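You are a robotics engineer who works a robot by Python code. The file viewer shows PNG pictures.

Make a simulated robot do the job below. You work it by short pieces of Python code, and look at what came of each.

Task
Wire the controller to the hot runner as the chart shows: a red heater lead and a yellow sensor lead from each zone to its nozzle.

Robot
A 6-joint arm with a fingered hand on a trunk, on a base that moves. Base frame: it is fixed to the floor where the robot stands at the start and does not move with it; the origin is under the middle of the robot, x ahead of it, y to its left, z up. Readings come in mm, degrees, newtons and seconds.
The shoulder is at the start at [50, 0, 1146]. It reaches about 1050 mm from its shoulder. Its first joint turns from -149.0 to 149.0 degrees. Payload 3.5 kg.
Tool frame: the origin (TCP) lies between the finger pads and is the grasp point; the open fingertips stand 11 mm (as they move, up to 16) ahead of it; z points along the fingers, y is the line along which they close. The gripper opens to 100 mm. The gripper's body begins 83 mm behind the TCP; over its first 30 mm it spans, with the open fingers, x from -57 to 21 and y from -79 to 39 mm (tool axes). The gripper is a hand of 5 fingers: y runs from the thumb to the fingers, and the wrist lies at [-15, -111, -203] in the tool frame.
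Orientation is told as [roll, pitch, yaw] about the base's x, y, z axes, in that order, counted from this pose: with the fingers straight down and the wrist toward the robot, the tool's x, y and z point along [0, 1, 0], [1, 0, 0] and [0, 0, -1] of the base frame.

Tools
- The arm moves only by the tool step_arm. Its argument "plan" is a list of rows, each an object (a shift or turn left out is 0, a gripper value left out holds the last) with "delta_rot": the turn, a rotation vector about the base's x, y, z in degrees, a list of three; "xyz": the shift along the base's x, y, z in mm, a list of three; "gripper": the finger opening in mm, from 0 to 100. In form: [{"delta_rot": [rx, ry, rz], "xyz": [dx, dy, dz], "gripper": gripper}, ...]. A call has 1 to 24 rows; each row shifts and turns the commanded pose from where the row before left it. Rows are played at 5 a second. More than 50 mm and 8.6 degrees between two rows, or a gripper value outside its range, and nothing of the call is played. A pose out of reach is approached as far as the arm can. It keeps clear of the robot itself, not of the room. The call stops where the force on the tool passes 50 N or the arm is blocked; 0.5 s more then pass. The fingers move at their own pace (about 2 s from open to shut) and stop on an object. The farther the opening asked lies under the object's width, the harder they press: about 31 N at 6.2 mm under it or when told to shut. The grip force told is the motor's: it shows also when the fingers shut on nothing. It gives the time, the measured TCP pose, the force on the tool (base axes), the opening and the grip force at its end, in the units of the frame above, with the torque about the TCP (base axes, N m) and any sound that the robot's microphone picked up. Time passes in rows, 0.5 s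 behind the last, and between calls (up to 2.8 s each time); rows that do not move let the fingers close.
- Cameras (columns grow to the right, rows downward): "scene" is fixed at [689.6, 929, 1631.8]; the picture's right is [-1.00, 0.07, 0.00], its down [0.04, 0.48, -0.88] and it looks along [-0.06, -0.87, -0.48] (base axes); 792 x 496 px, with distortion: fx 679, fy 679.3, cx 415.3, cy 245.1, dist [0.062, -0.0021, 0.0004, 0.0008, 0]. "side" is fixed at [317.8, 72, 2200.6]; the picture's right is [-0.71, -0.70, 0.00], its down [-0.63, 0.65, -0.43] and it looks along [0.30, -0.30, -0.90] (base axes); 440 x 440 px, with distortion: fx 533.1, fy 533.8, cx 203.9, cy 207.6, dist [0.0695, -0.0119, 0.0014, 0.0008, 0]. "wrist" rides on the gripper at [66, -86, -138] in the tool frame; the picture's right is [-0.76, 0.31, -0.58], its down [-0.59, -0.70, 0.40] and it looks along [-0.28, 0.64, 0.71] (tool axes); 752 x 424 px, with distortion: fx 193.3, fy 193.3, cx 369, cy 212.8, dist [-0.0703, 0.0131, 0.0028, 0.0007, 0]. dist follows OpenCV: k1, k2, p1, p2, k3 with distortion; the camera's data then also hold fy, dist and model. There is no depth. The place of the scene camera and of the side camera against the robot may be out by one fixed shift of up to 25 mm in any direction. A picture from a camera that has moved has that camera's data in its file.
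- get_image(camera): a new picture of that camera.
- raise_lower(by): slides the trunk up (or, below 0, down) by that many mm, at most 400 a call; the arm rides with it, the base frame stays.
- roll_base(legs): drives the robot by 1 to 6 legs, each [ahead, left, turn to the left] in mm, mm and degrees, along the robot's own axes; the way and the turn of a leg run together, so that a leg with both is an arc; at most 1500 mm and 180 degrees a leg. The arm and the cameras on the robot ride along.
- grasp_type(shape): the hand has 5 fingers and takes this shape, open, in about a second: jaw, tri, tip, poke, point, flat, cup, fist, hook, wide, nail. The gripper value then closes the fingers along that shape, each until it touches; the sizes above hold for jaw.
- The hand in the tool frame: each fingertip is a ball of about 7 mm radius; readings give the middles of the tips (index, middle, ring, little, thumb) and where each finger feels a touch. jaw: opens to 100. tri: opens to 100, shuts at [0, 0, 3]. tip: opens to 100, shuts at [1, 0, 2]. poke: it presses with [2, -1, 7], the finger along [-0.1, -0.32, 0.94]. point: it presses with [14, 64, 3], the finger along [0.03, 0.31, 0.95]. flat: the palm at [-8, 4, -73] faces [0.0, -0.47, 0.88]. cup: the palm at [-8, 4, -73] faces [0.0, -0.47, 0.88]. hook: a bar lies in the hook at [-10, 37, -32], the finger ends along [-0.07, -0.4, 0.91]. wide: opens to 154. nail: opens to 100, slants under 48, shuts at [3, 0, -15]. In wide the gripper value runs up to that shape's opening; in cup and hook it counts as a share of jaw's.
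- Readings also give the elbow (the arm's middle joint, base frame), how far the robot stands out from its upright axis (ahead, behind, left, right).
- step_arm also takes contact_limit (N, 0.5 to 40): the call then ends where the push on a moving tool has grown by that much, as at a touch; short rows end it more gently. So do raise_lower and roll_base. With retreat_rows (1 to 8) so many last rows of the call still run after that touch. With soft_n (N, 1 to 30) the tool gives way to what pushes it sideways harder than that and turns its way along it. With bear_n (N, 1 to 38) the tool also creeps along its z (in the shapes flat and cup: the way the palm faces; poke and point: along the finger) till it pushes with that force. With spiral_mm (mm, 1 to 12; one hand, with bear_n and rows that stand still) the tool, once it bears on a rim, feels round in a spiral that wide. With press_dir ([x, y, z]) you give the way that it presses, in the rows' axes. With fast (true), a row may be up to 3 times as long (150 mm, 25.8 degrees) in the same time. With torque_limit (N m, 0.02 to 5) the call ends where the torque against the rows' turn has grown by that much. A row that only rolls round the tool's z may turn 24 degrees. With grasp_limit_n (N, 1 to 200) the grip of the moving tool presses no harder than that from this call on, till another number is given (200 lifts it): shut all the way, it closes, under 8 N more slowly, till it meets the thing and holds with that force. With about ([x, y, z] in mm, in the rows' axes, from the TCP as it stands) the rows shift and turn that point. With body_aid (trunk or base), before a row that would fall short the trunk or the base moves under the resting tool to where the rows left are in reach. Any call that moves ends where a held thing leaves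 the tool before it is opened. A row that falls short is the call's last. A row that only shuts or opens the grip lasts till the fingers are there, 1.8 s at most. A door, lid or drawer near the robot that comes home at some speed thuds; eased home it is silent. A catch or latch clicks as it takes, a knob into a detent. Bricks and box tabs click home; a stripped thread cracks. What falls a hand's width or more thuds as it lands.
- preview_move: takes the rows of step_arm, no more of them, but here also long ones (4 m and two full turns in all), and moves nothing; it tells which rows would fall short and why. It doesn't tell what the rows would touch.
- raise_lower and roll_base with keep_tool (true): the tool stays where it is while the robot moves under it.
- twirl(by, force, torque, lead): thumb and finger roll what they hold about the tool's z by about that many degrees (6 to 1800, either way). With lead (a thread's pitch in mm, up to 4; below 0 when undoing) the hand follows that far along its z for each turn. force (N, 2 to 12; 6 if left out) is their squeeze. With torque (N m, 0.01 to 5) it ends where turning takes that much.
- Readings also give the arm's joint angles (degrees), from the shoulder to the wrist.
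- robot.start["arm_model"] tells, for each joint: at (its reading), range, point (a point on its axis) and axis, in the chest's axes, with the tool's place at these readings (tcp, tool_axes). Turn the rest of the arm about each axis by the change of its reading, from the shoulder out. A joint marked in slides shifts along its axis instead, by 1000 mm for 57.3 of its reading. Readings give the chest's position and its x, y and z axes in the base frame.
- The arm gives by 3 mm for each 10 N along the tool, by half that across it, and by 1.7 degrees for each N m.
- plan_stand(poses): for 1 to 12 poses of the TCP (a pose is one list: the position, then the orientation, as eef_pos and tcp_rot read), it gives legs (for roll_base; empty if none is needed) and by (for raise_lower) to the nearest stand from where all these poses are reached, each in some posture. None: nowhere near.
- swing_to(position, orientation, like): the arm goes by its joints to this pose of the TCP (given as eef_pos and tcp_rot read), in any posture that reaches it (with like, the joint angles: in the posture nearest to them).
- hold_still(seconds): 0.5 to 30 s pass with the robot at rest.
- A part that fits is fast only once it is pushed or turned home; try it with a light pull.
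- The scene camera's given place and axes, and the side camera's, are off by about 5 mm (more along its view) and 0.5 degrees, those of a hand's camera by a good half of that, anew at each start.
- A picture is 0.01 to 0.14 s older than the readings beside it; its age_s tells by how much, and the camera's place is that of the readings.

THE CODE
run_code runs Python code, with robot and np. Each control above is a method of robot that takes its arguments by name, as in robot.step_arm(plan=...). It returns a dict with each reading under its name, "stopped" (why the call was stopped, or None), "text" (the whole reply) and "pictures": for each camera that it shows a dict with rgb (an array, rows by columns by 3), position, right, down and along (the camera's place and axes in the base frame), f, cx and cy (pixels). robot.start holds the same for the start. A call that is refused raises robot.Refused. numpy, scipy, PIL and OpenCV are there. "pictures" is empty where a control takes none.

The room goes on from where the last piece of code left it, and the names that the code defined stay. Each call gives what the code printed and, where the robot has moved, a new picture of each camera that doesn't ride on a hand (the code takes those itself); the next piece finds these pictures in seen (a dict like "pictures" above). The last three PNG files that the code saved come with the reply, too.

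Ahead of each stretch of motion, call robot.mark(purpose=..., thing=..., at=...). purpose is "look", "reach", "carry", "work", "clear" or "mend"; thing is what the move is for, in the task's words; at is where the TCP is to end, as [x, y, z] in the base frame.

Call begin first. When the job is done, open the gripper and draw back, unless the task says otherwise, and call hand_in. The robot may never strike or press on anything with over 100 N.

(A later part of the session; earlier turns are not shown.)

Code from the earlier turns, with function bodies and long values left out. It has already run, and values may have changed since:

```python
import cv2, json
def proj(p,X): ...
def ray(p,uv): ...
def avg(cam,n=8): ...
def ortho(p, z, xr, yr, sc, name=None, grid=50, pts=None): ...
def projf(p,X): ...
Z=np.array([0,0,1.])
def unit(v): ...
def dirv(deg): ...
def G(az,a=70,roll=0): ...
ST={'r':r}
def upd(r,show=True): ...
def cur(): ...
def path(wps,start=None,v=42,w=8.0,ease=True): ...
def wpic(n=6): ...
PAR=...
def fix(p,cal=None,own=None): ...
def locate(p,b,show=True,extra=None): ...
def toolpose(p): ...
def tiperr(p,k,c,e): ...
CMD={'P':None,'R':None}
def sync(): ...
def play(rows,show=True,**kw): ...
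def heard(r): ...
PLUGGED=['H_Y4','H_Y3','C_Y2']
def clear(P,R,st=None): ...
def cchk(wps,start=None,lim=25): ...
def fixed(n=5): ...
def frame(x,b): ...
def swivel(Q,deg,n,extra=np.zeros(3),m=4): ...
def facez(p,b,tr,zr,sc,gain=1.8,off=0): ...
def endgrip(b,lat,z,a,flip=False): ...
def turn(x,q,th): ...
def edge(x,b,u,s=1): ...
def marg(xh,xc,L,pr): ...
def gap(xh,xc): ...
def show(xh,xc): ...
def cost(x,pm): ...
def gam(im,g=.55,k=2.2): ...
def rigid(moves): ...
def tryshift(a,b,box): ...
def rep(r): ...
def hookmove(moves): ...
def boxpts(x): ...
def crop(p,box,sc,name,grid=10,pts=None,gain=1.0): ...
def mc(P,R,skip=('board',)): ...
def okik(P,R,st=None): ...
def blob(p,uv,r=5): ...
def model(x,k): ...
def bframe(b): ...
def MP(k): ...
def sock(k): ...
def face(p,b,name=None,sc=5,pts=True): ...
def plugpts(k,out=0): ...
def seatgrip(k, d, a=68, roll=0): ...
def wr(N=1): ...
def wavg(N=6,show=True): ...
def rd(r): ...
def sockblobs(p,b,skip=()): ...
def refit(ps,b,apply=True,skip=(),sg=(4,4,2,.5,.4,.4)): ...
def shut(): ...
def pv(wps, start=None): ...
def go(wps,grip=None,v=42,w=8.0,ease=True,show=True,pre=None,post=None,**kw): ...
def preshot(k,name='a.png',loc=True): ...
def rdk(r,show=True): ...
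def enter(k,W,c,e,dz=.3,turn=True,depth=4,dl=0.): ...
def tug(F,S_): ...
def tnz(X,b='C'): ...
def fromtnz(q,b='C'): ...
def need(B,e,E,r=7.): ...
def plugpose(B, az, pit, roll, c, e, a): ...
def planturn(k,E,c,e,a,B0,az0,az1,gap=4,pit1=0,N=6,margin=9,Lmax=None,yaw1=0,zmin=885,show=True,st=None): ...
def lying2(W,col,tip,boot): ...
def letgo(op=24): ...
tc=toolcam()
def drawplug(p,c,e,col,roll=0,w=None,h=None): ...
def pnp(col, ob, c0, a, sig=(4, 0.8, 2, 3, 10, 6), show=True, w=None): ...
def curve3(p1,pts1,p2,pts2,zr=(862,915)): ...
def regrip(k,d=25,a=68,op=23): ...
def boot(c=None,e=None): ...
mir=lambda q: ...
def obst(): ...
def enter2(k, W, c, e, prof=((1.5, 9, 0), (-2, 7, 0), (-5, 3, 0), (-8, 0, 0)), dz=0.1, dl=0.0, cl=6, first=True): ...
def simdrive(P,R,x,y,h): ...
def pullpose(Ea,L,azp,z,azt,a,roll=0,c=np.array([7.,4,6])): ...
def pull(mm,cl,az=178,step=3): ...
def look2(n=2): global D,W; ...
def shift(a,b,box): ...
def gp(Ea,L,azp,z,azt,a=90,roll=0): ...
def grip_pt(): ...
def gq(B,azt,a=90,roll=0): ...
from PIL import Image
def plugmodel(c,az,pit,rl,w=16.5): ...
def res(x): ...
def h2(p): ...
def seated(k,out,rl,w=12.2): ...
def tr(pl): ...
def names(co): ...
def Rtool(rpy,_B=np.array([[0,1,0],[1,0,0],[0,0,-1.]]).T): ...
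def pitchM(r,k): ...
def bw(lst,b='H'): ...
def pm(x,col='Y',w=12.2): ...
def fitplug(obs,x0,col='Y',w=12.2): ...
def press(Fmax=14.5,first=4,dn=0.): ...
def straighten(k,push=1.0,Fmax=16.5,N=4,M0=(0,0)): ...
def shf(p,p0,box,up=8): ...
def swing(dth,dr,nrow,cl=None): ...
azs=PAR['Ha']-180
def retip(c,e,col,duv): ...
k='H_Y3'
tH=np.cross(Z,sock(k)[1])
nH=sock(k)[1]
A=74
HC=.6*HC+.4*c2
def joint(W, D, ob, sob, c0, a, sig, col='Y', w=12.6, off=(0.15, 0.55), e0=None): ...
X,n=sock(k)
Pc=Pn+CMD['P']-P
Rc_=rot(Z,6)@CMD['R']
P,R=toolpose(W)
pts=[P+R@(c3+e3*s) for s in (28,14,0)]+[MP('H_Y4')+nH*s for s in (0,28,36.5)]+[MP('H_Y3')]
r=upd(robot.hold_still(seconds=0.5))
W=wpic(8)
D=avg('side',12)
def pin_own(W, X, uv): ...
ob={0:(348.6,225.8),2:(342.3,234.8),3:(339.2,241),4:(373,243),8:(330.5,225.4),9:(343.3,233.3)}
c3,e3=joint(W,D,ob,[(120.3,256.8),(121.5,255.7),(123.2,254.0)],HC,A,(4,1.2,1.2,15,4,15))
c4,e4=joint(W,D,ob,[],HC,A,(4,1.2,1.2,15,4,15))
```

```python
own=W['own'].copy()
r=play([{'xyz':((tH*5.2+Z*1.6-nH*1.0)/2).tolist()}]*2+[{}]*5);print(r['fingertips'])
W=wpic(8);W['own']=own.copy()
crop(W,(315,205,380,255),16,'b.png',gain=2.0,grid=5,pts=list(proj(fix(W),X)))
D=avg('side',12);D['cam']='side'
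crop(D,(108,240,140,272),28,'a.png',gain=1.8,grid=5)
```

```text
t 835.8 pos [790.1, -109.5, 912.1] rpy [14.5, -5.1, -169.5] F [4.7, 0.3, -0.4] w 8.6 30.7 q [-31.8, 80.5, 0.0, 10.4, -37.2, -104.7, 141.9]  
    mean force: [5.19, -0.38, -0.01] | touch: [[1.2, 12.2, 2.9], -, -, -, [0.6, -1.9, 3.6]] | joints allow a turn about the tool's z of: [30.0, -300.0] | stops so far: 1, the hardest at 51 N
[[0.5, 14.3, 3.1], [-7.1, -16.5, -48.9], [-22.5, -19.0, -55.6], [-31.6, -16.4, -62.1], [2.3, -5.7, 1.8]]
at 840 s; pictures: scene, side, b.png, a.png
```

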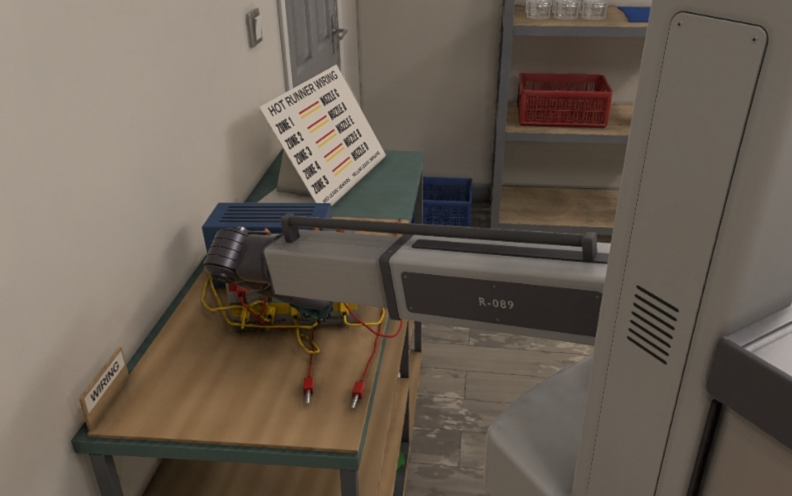

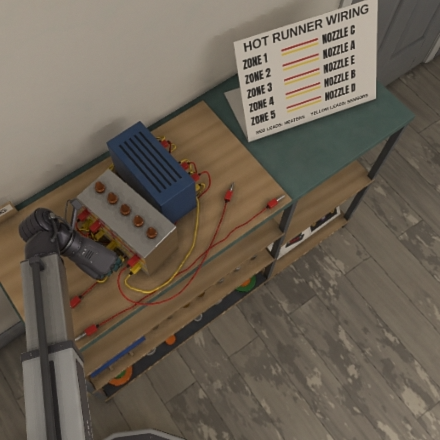

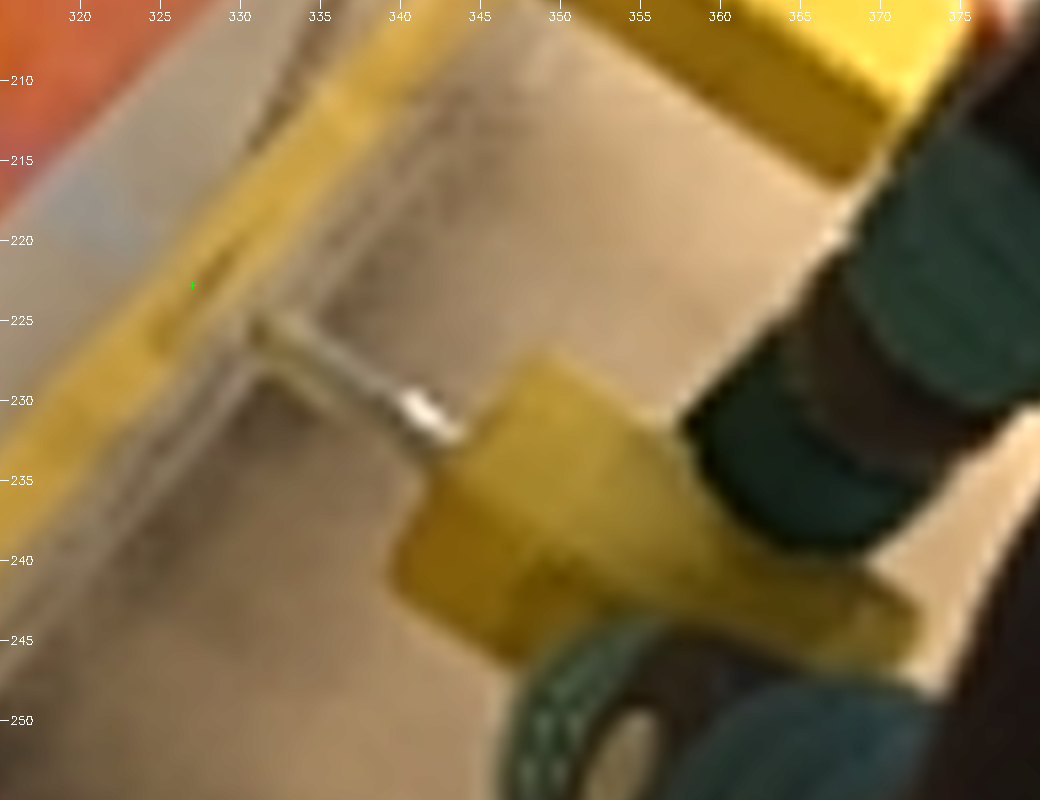

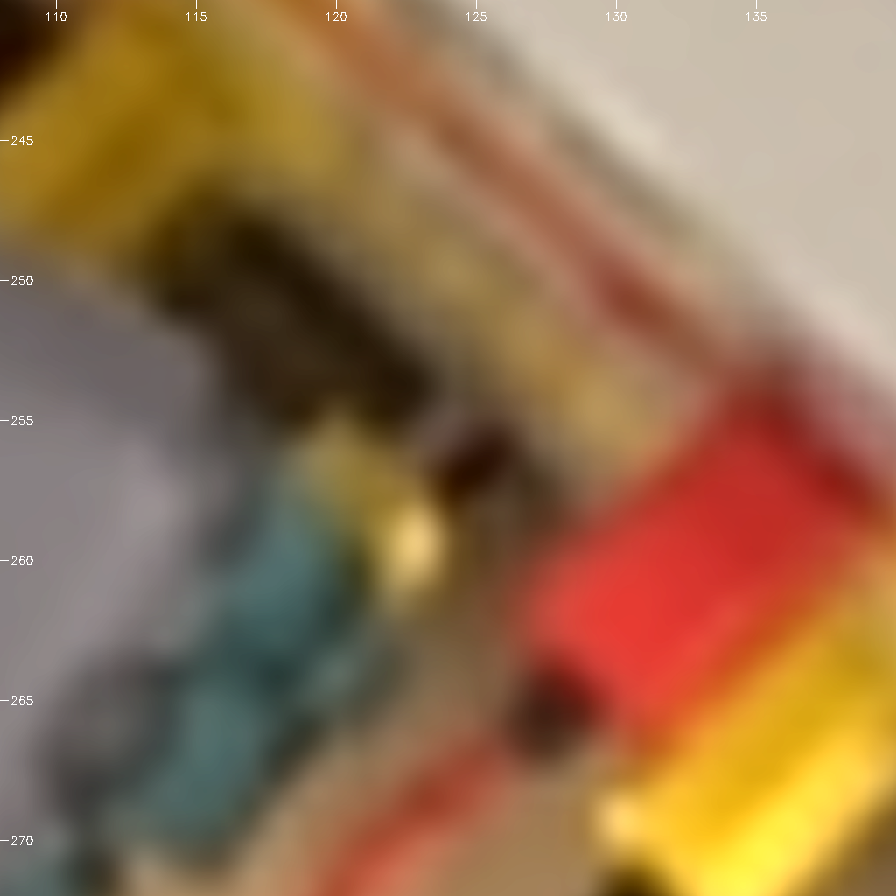

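```python
pin_own(W,X,(328.2,222.4))
HC=(c3+c4)/2;HE=unit(e3+e4)
ok=enter(k,W,HC,HE,dz=.4,turn=False,depth=4.5,dl=0.)
print(ok,ST['r']['force'],pitchM(ST['r'],k))
W2=wpic();crop(W2,(315,205,380,255),16,'b.png',gain=2.0,grid=5)
```

```text
own [ 0.9  0.4  0.2 -0.  -0.1  0. ] [[328.2 222.4]]
H_Y3 tip: right -2.09 up 1.50 gap 3.74 | axis right -0.0 up -0.3 deg
depth 5.3 axial 1.9 side -4.7 up 1.1 yaw@pin -0.246 tips [0.5, 14.3, 3.1] [0.1, -7.5, 2.7] [] 
True [4.6, 2.1, 1.1] (np.float64(-0.006), np.float64(-0.258))
at 842 s; pictures: scene, side, b.png
```

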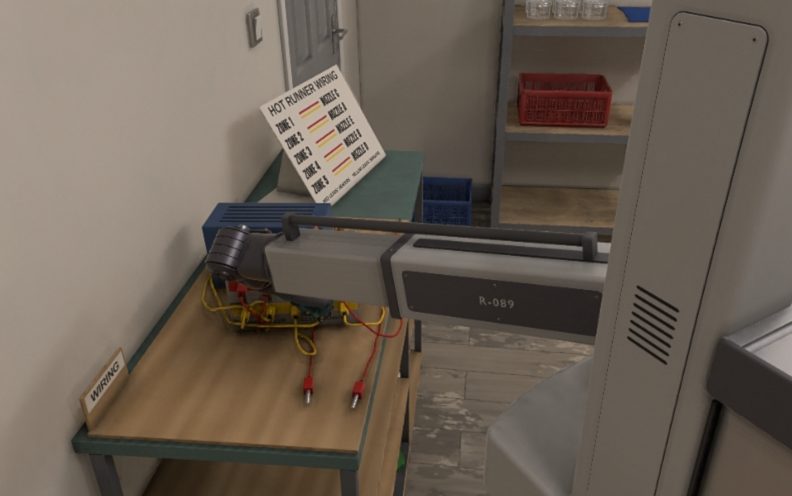

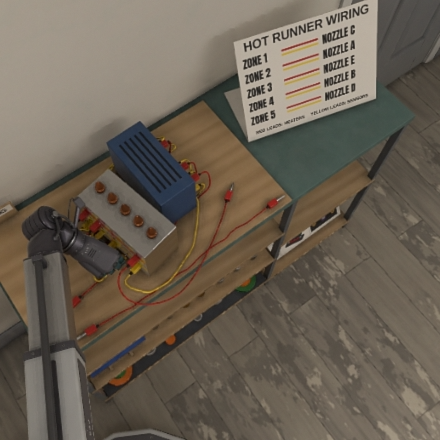

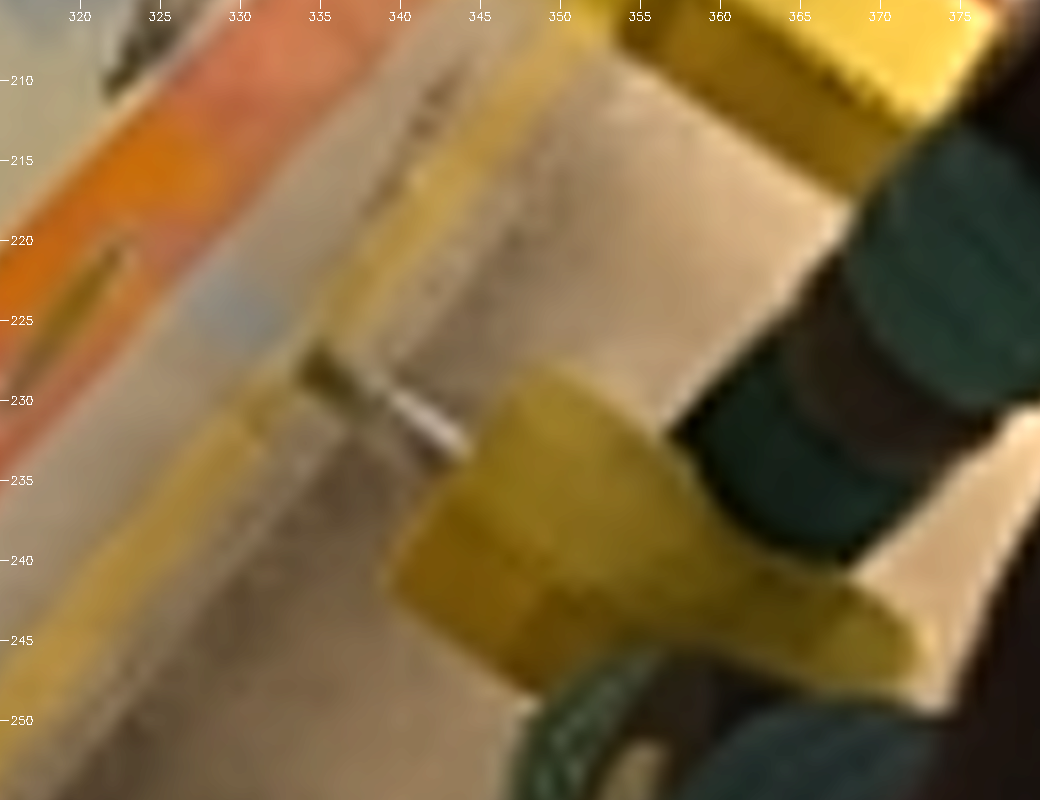

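```python
I=ST['ins'];n,y=I['n'],I['y']
r=play([{'xyz':(-n*2.5).tolist()}]*2+[{'xyz':(-n*2.5-y*1.1).tolist()}]*3,show=False,contact_limit=12);F,S_,_,_=rdk(r);print(pitchM(r,k))
ok=bool(heard(r))
if not ok: ok,F,S_=straighten(k,push=1.2,N=3,M0=(0.0,-0.18),Fmax=14.5)
print(ok,ST['r']['grasp_force'])
W3=wpic();crop(W3,(315,205,380,255),16,'b.png',gain=2.0,grid=5)
```

```text
depth 13.7 axial 3.1 side -4.1 up 1.0 yaw@pin -0.201 tips [0.6, 15.4, 2.8] [-0.2, -6.2, 3.0] [] STOP
(np.float64(-0.013), np.float64(-0.165))
depth 15.1 axial 8.0 side -3.8 up 0.7 yaw@pin -0.283 tips [0.6, 15.4, 2.8] [-0.2, -6.2, 3.0] [] 
    (np.float64(0.012), np.float64(-0.231))
depth 16.9 axial 10.9 side -1.7 up 1.4 yaw@pin -0.256 tips [0.6, 15.4, 2.8] [1.0, -6.5, 3.0] ['heard: snap'] 
    (np.float64(-0.02), np.float64(-0.201))
True 31.2
at 846 s; pictures: scene, side, b.png
```

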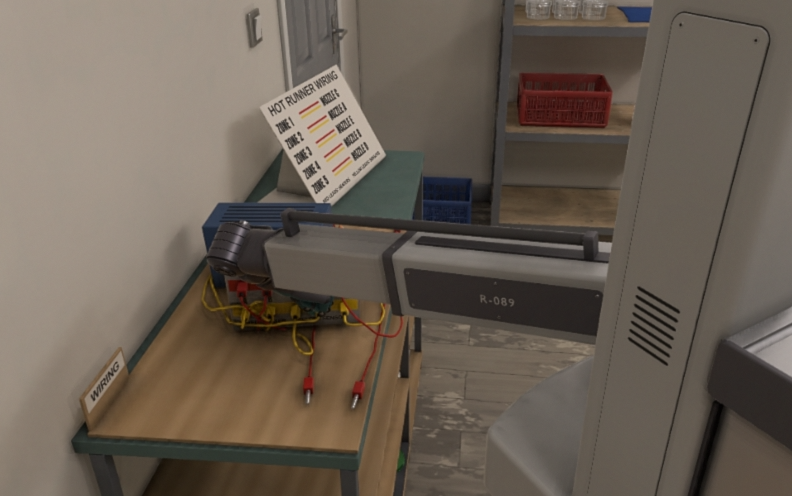

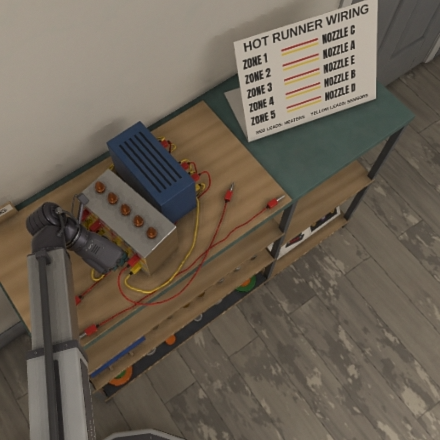

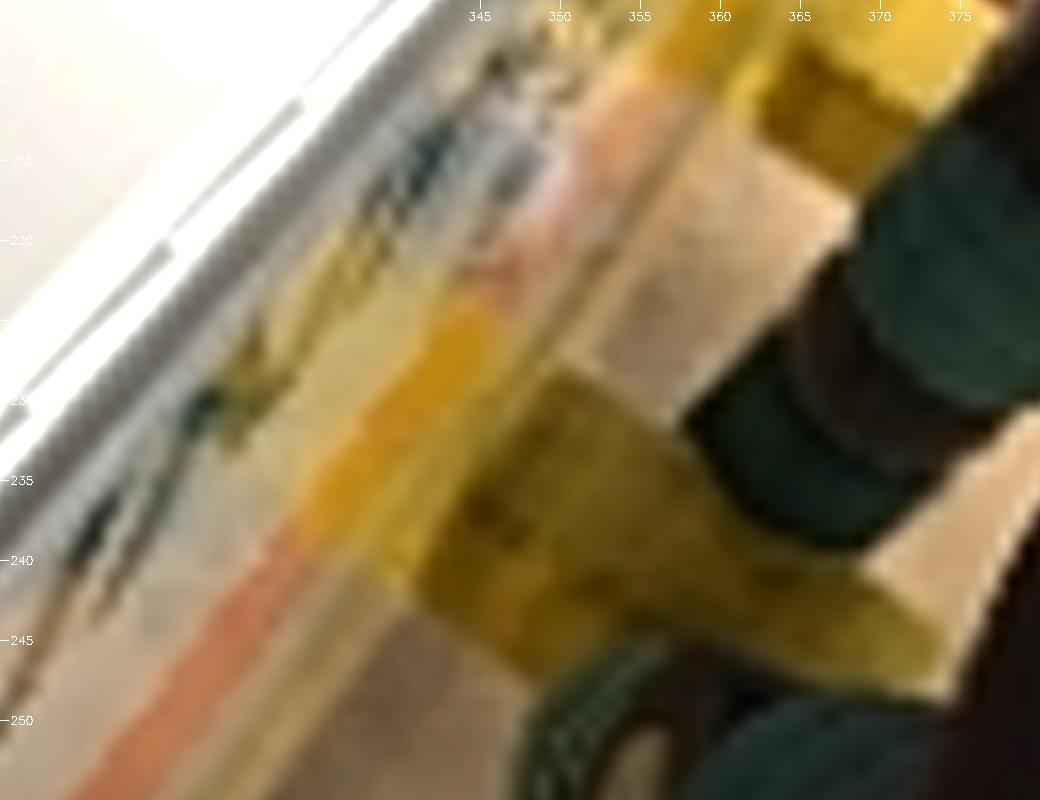

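```python
crop(W3,(170,170,400,424),4.6,'a.png',gain=1.5)
held=tug(F,0.);print(held)
if held:
    robot.mark(purpose='clear',thing='yellow sensor plug of nozzle D',at=cur()[0].tolist())
    print(letgo(21)[0]);PLUGGED.append(k)
print(ST['r']['force'])
W4=wpic();crop(W4,(170,170,400,424),4.6,'b.png',gain=1.5)
```

```text
depth 12.7 axial -9.2 side -1.7 up 0.4 yaw@pin 0.023 tips [0.6, 15.4, 2.8] [4.2, -5.7, 2.6] [] 
True
[ 789.5 -123.1  910.5]
[-0.8, -0.9, -0.7]
at 848 s; pictures: scene, side, a.png, b.png
```

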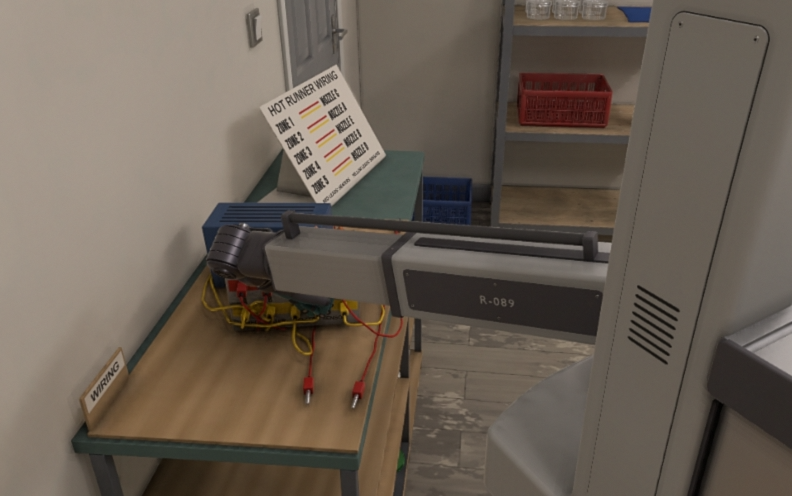

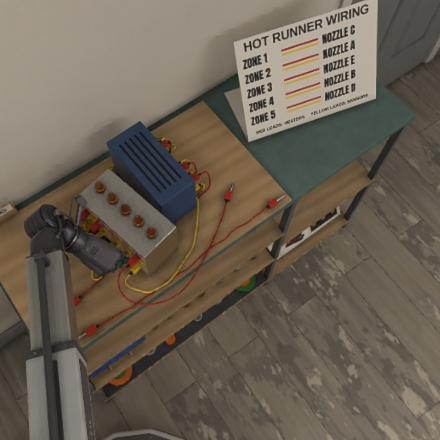

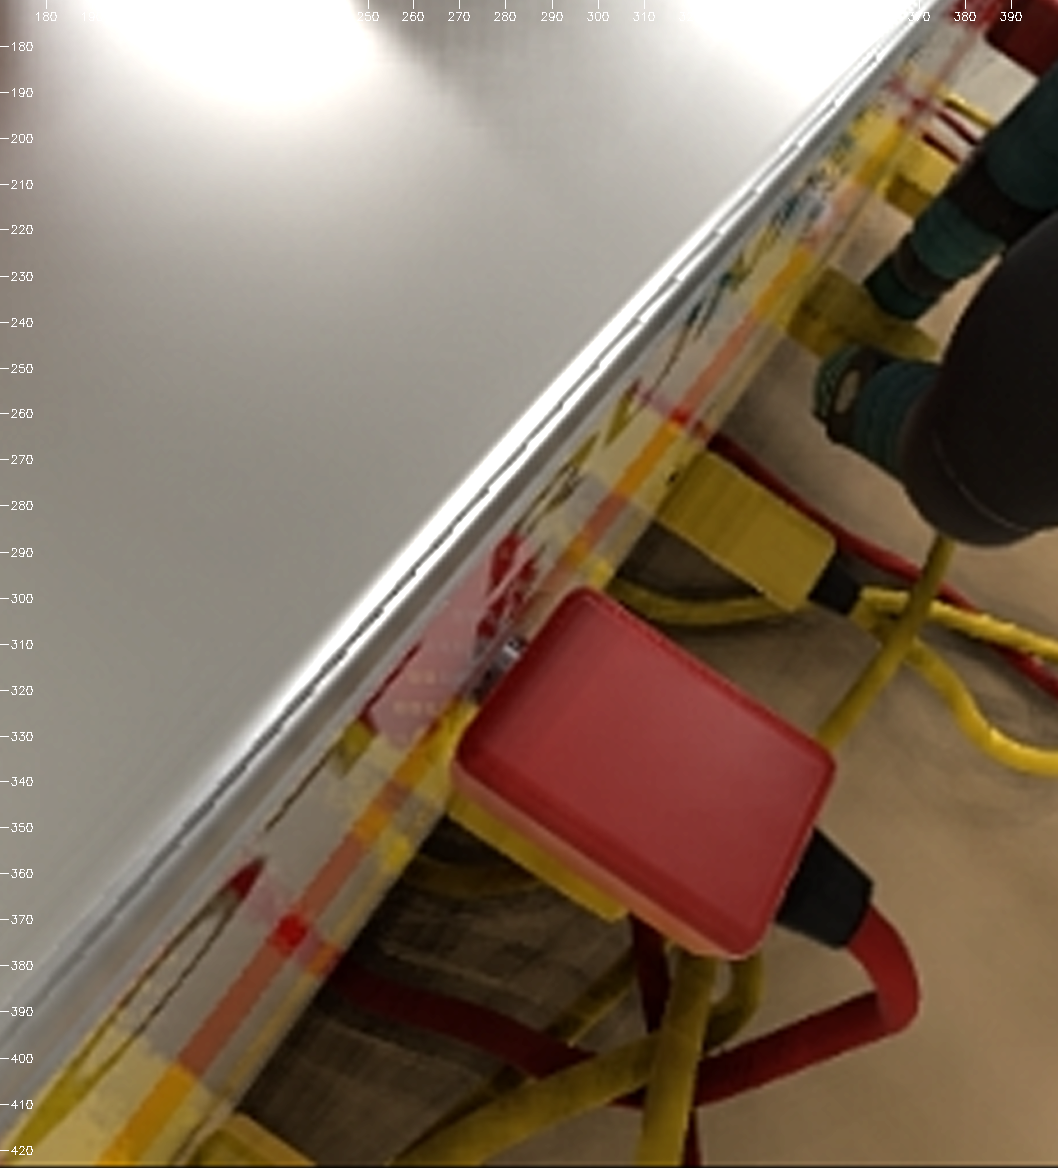

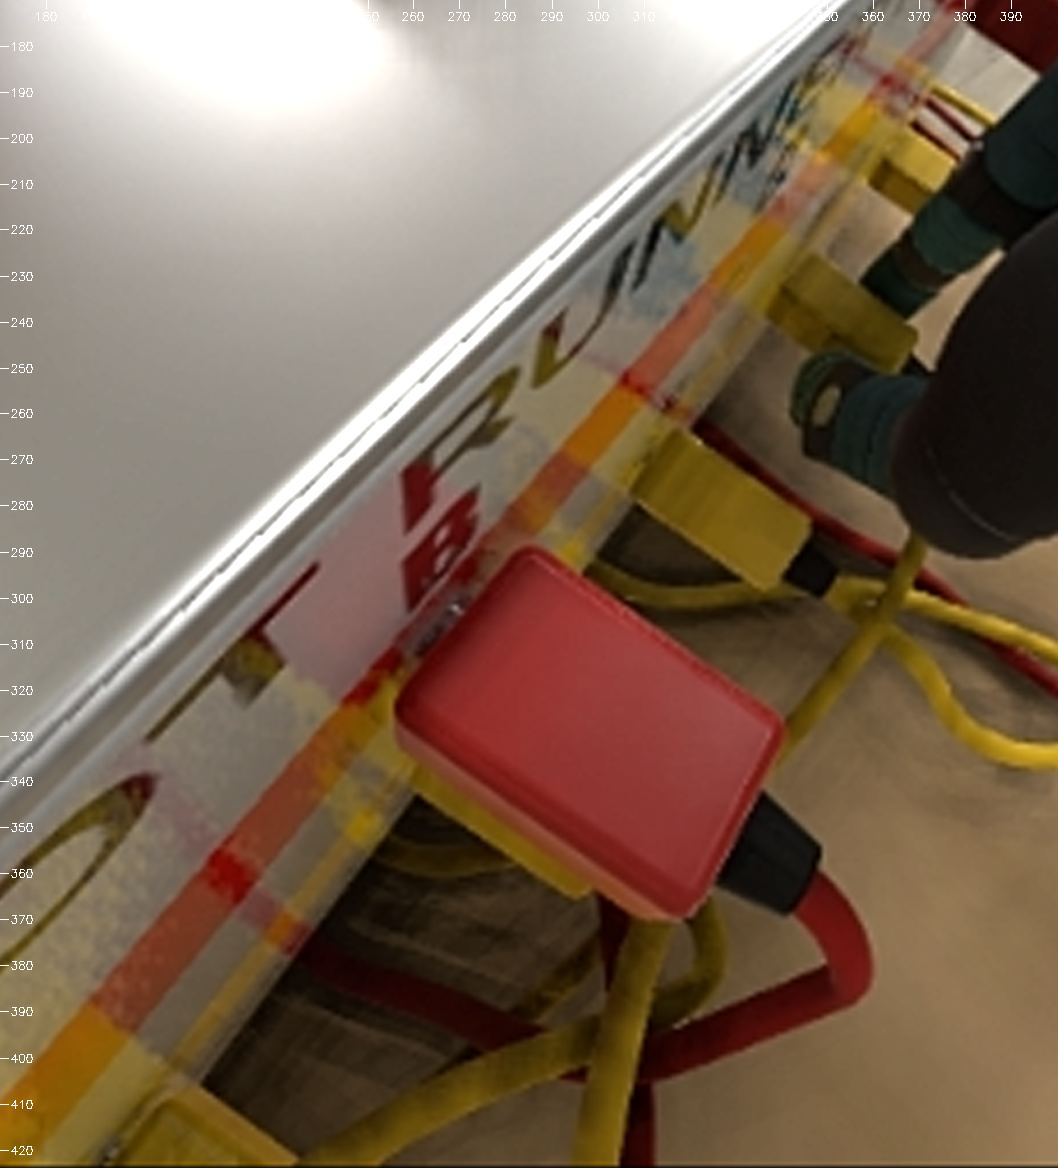

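```python
W3['own']=W['own'].copy();W4['own']=W['own'].copy()
def topview(p,b,z,tr,nr,sc=12,gain=1.5):
    T,N=np.meshgrid(np.arange(tr[0],tr[1],1/sc),np.arange(nr[0],nr[1],1/sc));n=dirv(PAR[b+'a']);t=np.cross(Z,n)
    X=np.array([PAR[b+'x'],PAR[b+'y'],z])+T[...,None]*t+N[...,None]*n
    uv=projf(fix(p),X.reshape(-1,3)).reshape(T.shape+(2,)).astype(np.float32)
    im=np.clip(cv2.remap(p['rgb'],uv[...,0],uv[...,1],cv2.INTER_CUBIC)*gain,0,255).astype(np.uint8)
    for v in range(int(np.ceil(nr[0]/2))*2,int(nr[1]),2):
        yy=int((v-nr[0])*sc);cv2.line(im,(0,yy),(14 if v%10 else 30,yy),(0,255,0))
        if v%10==0: cv2.putText(im,str(v),(32,yy+4),0,.45,(0,255,0))
    return im
a=topview(W3,'H',971,(-70,-15),(-8,42));b=topview(W4,'H',971,(-70,-15),(-8,42))
Image.fromarray(np.hstack([a,b])).save('a.png')
print(tnz(fix(W3)['position'],'H'),tnz(fix(W4)['position'],'H'))
```

```text
[ -60.2    7.9 1054.2] [ -59.6   14.7 1052.4]
at 848 s; pictures: a.png
```

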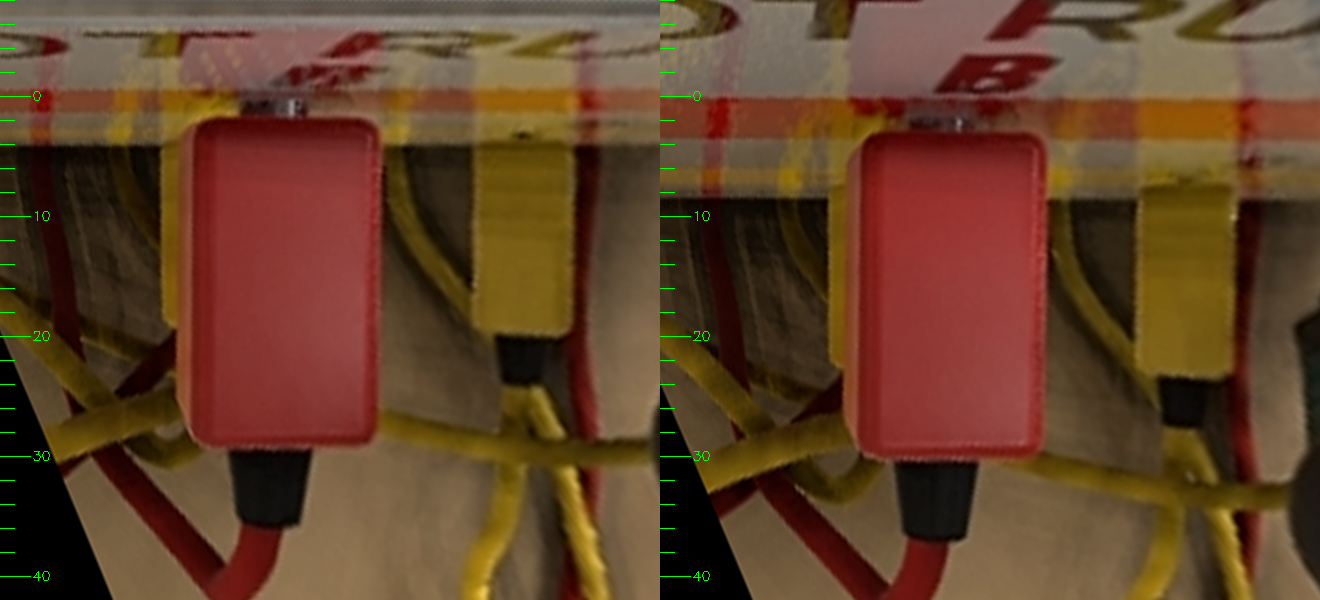

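```python
kb='H_R1';Pn,Rn=seatgrip(kb,21,70);Pn=Pn-Rn[:,1]*2.0
P0,R0=CMD['P'].copy(),CMD['R'].copy()
wp=[(P0+Z*19+nH*7-tH*2,R0),(P0+Z*52+nH*42-tH*16,G(azs+3,72,-3)),(Pn+nH*38+Z*22+tH*22,Rn),(Pn+nH*10+Z*17,Rn),(Pn,Rn)]
cchk(wp)
rows,Ps,Rs=path(wp,(P0,R0),20,8)
for p_,r_ in zip(Ps,Rs): print(tnz(p_,'H').round(),{j:(round(v[0]),v[1]) for j,v in clear(p_,r_).items() if v[0]<14})
```

```text
rows 6 ok min [ -36.1   80.5  652.7  -37.5 -111.8  140.8] max [ -30.9   87.5  733.   -34.3 -104.   152.7]
clearance {'H': (13, 'pip', 0), 'H_Y4': (15, 'pip', 0), 'H_Y2': (-2, 'thumb', 0), 'H_R1': (10, 'thumb', 6), 'H_R4': (4, 'pip', 1), 'H_Y3': (12, 'thumb', 0), 'H_R0': (1, 'thumb', 6)}
[ 41.  25. 910.] {'H': (13, 'pip'), 'H_Y2': (-2, 'thumb'), 'H_R4': (7, 'kn'), 'H_Y3': (12, 'thumb')}
[ 40.  28. 920.] {'H_Y2': (6, 'thumb'), 'H_R4': (4, 'pip')}
[ 37.  37. 936.] {'H_R4': (8, 'pip')}
[ 33.  53. 948.] {}
[ 27.  66. 959.] {}
[ 17.  66. 970.] {}
[ -1.  64. 980.] {}
[-19.  61. 987.] {}
[-34.  54. 987.] {}
[-46.  37. 984.] {}
[-47.  26. 974.] {'H_R0': (8, 'thumb')}
[-47.  22. 965.] {'H_R1': (10, 'thumb'), 'H_R0': (1, 'thumb')}
at 848 s; pictures: none, as the robot has not moved
```

```python
Pn,Rn=seatgrip(kb,22,70,7);Pn=Pn-Rn[:,1]*1.0
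wp=[(P0+Z*19+nH*8-tH*3,R0),(P0+Z*52+nH*42-tH*16,G(azs+3,72,-2)),(Pn+nH*36+Z*22+tH*22,Rn),(Pn+nH*9+Z*17,Rn),(Pn,Rn)]
assert cchk(wp)
robot.mark(purpose='reach',thing='red heater plug of nozzle B, standing 2 mm out',at=Pn.tolist())
rows,_,_=path(wp,(P0,R0),24,8);rows[3]['gripper']=25
r=play(rows)
W=wpic();crop(W,(290,195,400,290),10,'a.png',gain=1.6)
```

```text
rows 6 ok min [ -35.    80.5  651.1  -37.5 -108.7  140.9] max [ -30.9   88.5  710.4  -30.4 -104.   154.6]
clearance {'H': (13, 'pip', 0), 'H_Y4': (15, 'pip', 0), 'H_Y2': (-2, 'thumb', 0), 'H_R1': (9, 'thumb', 6), 'H_R4': (5, 'pip', 1), 'H_Y3': (12, 'thumb', 0), 'H_R0': (5, 'thumb', 6)}
t 850.0 pos [875.9, -123.0, 966.7] rpy [19.9, 6.6, -177.8] F [-0.1, 0.4, -0.1] w 24.5 0.0 q [-33.2, 86.8, 0.0, 13.3, -30.7, -104.6, 153.6]  
    joints allow a turn about the tool's z of: [20.0, -140.0] | stops so far: 1, the hardest at 51 N
at 850 s; pictures: scene, side, a.png
```

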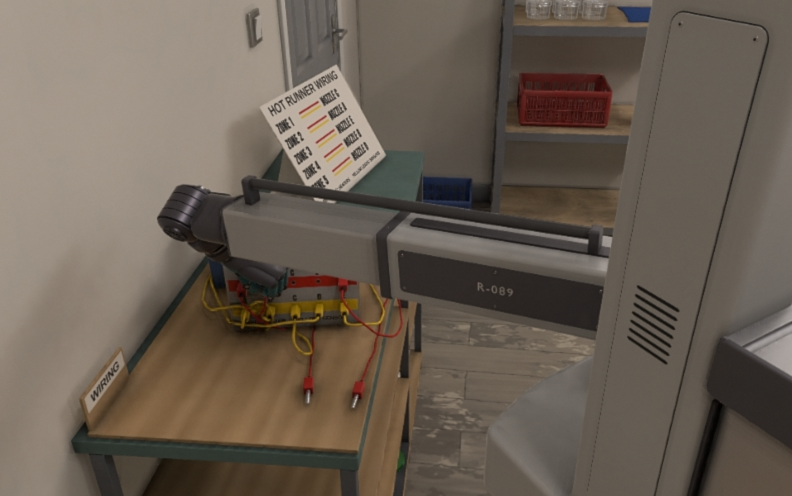

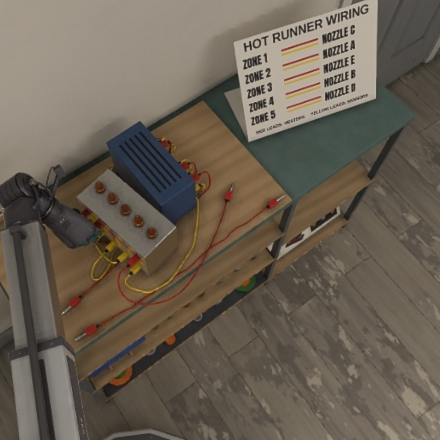

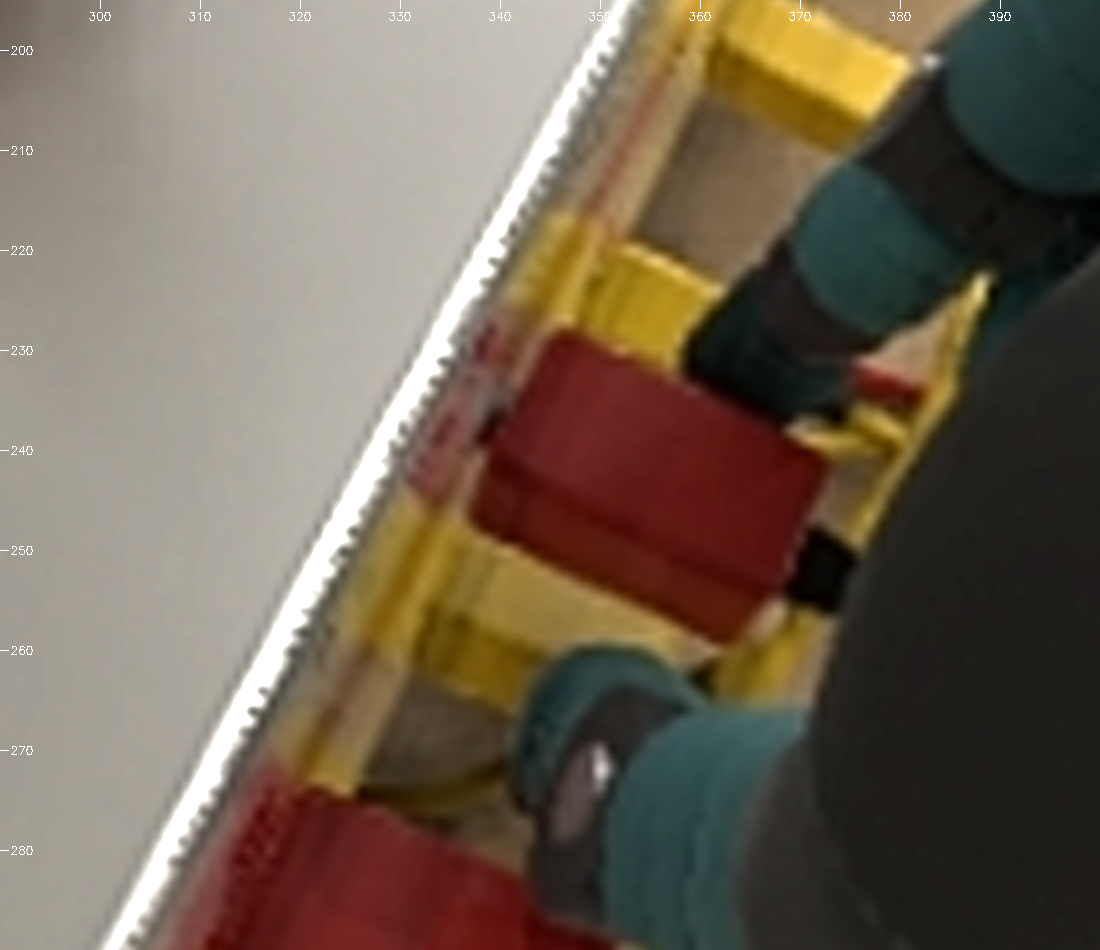

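```python
robot.mark(purpose='work',thing='red heater plug of nozzle B, pressed home',at=(Pn-nH*4).tolist())
Wb=shut();n=sock(kb)[1];y=np.cross(Z,n)*np.sign(np.cross(Z,n)@Rn[:,1])
ST['ins']=dict(k=kb,P0=CMD['P'].copy(),gap=-28,n=n,PL=30,y=y,side=0.)
print(ST['r']['force'],pitchM(ST['r'],kb))
r=play([{'xyz':(-n*2.5-y*1.0+Z*.4).tolist()}]*3+[{}],show=False);F,S_,_,_=rdk(r);print(pitchM(r,kb))
W=wpic();crop(W,(290,195,400,290),10,'a.png',gain=1.6)
```

```text
t 851.7 pos [876.2, -122.9, 966.4] rpy [19.8, 6.6, -177.7] F [0.8, 0.7, 0.2] w 15.6 31.2 q [-33.2, 86.8, 0.0, 13.3, -30.7, -104.6, 153.6]  
    mean force: [0.23, 0.08, -0.17] | touch: [[0.8, 10.5, 2.5], -, -, -, [1.2, -5.1, 1.8]] | joints allow a turn about the tool's z of: [20.0, -140.0] | stops so far: 1, the hardest at 51 N
[[0.9, 15.1, 2.7], [-8.0, -14.0, -37.5], [-23.7, -18.7, -46.8], [-31.1, -17.4, -56.0], [0.8, -9.0, 1.9]]
[0.8, 0.7, 0.2] (np.float64(-0.013), np.float64(-0.018))
depth 30.7 axial 11.5 side 1.6 up -1.5 yaw@pin -0.118 tips [0.2, 16.1, 2.7] [-0.7, -8.0, 1.7] [] 
(np.float64(-0.006), np.float64(-0.094))
at 853 s; pictures: scene, side, a.png
```

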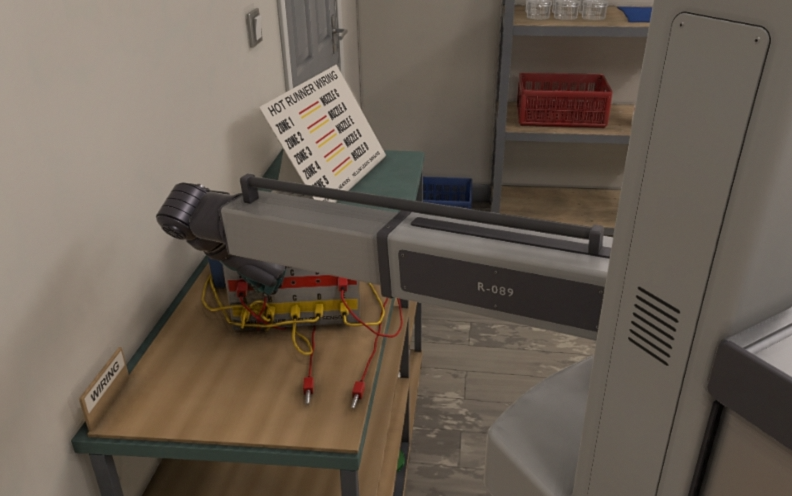

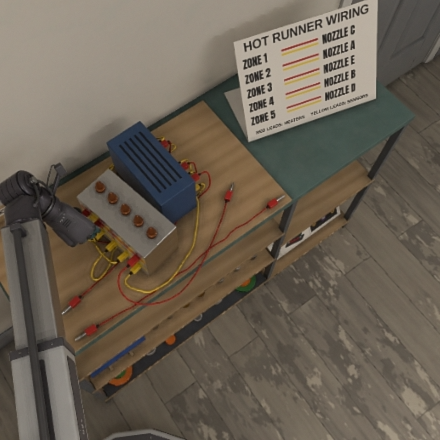

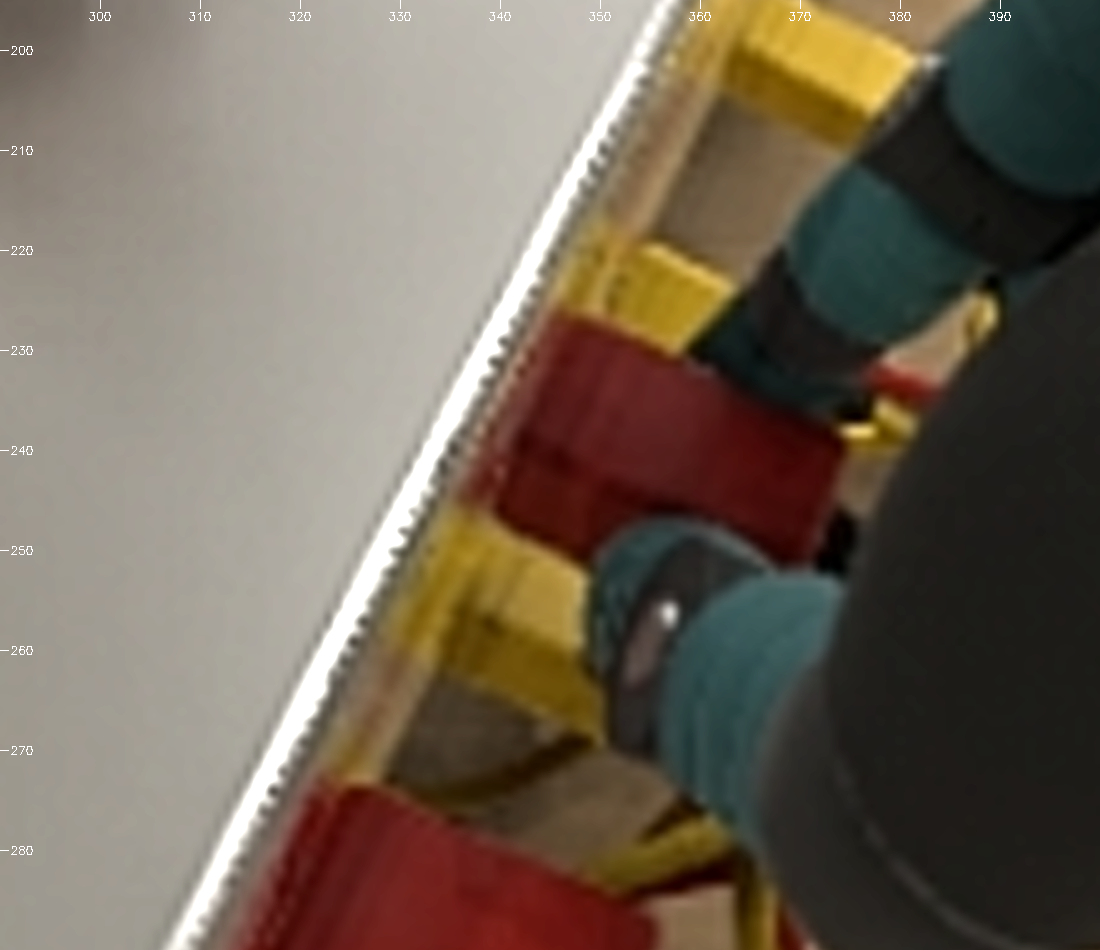

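```python
robot.mark(purpose='clear',thing='red heater plug of nozzle B',at=(Pn+nH*40+Z*20).tolist())
r=play([{'xyz':(n*4.5+y*2.6).tolist(),'gripper':25},{}],show=True);sync()
W=wpic();crop(W,(290,195,400,290),10,'a.png',gain=1.6)
S,D=fixed();crop(S,(260,290,400,420),8,'b.png',gain=1.3)
ortho(fix(D),868,(600,950),(-200,150),3,'c.png')
```

```text
t 854.2 pos [876.1, -124.0, 967.1] rpy [19.9, 6.5, -177.7] F [0.2, 0.9, -0.1] w 29.5 0.0 q [-33.1, 86.9, 0.0, 13.4, -30.8, -104.6, 153.4]  
    joints allow a turn about the tool's z of: [20.0, -140.0] | stops so far: 1, the hardest at 51 N
at 854 s; pictures: scene, side, a.png, b.png, c.png
```

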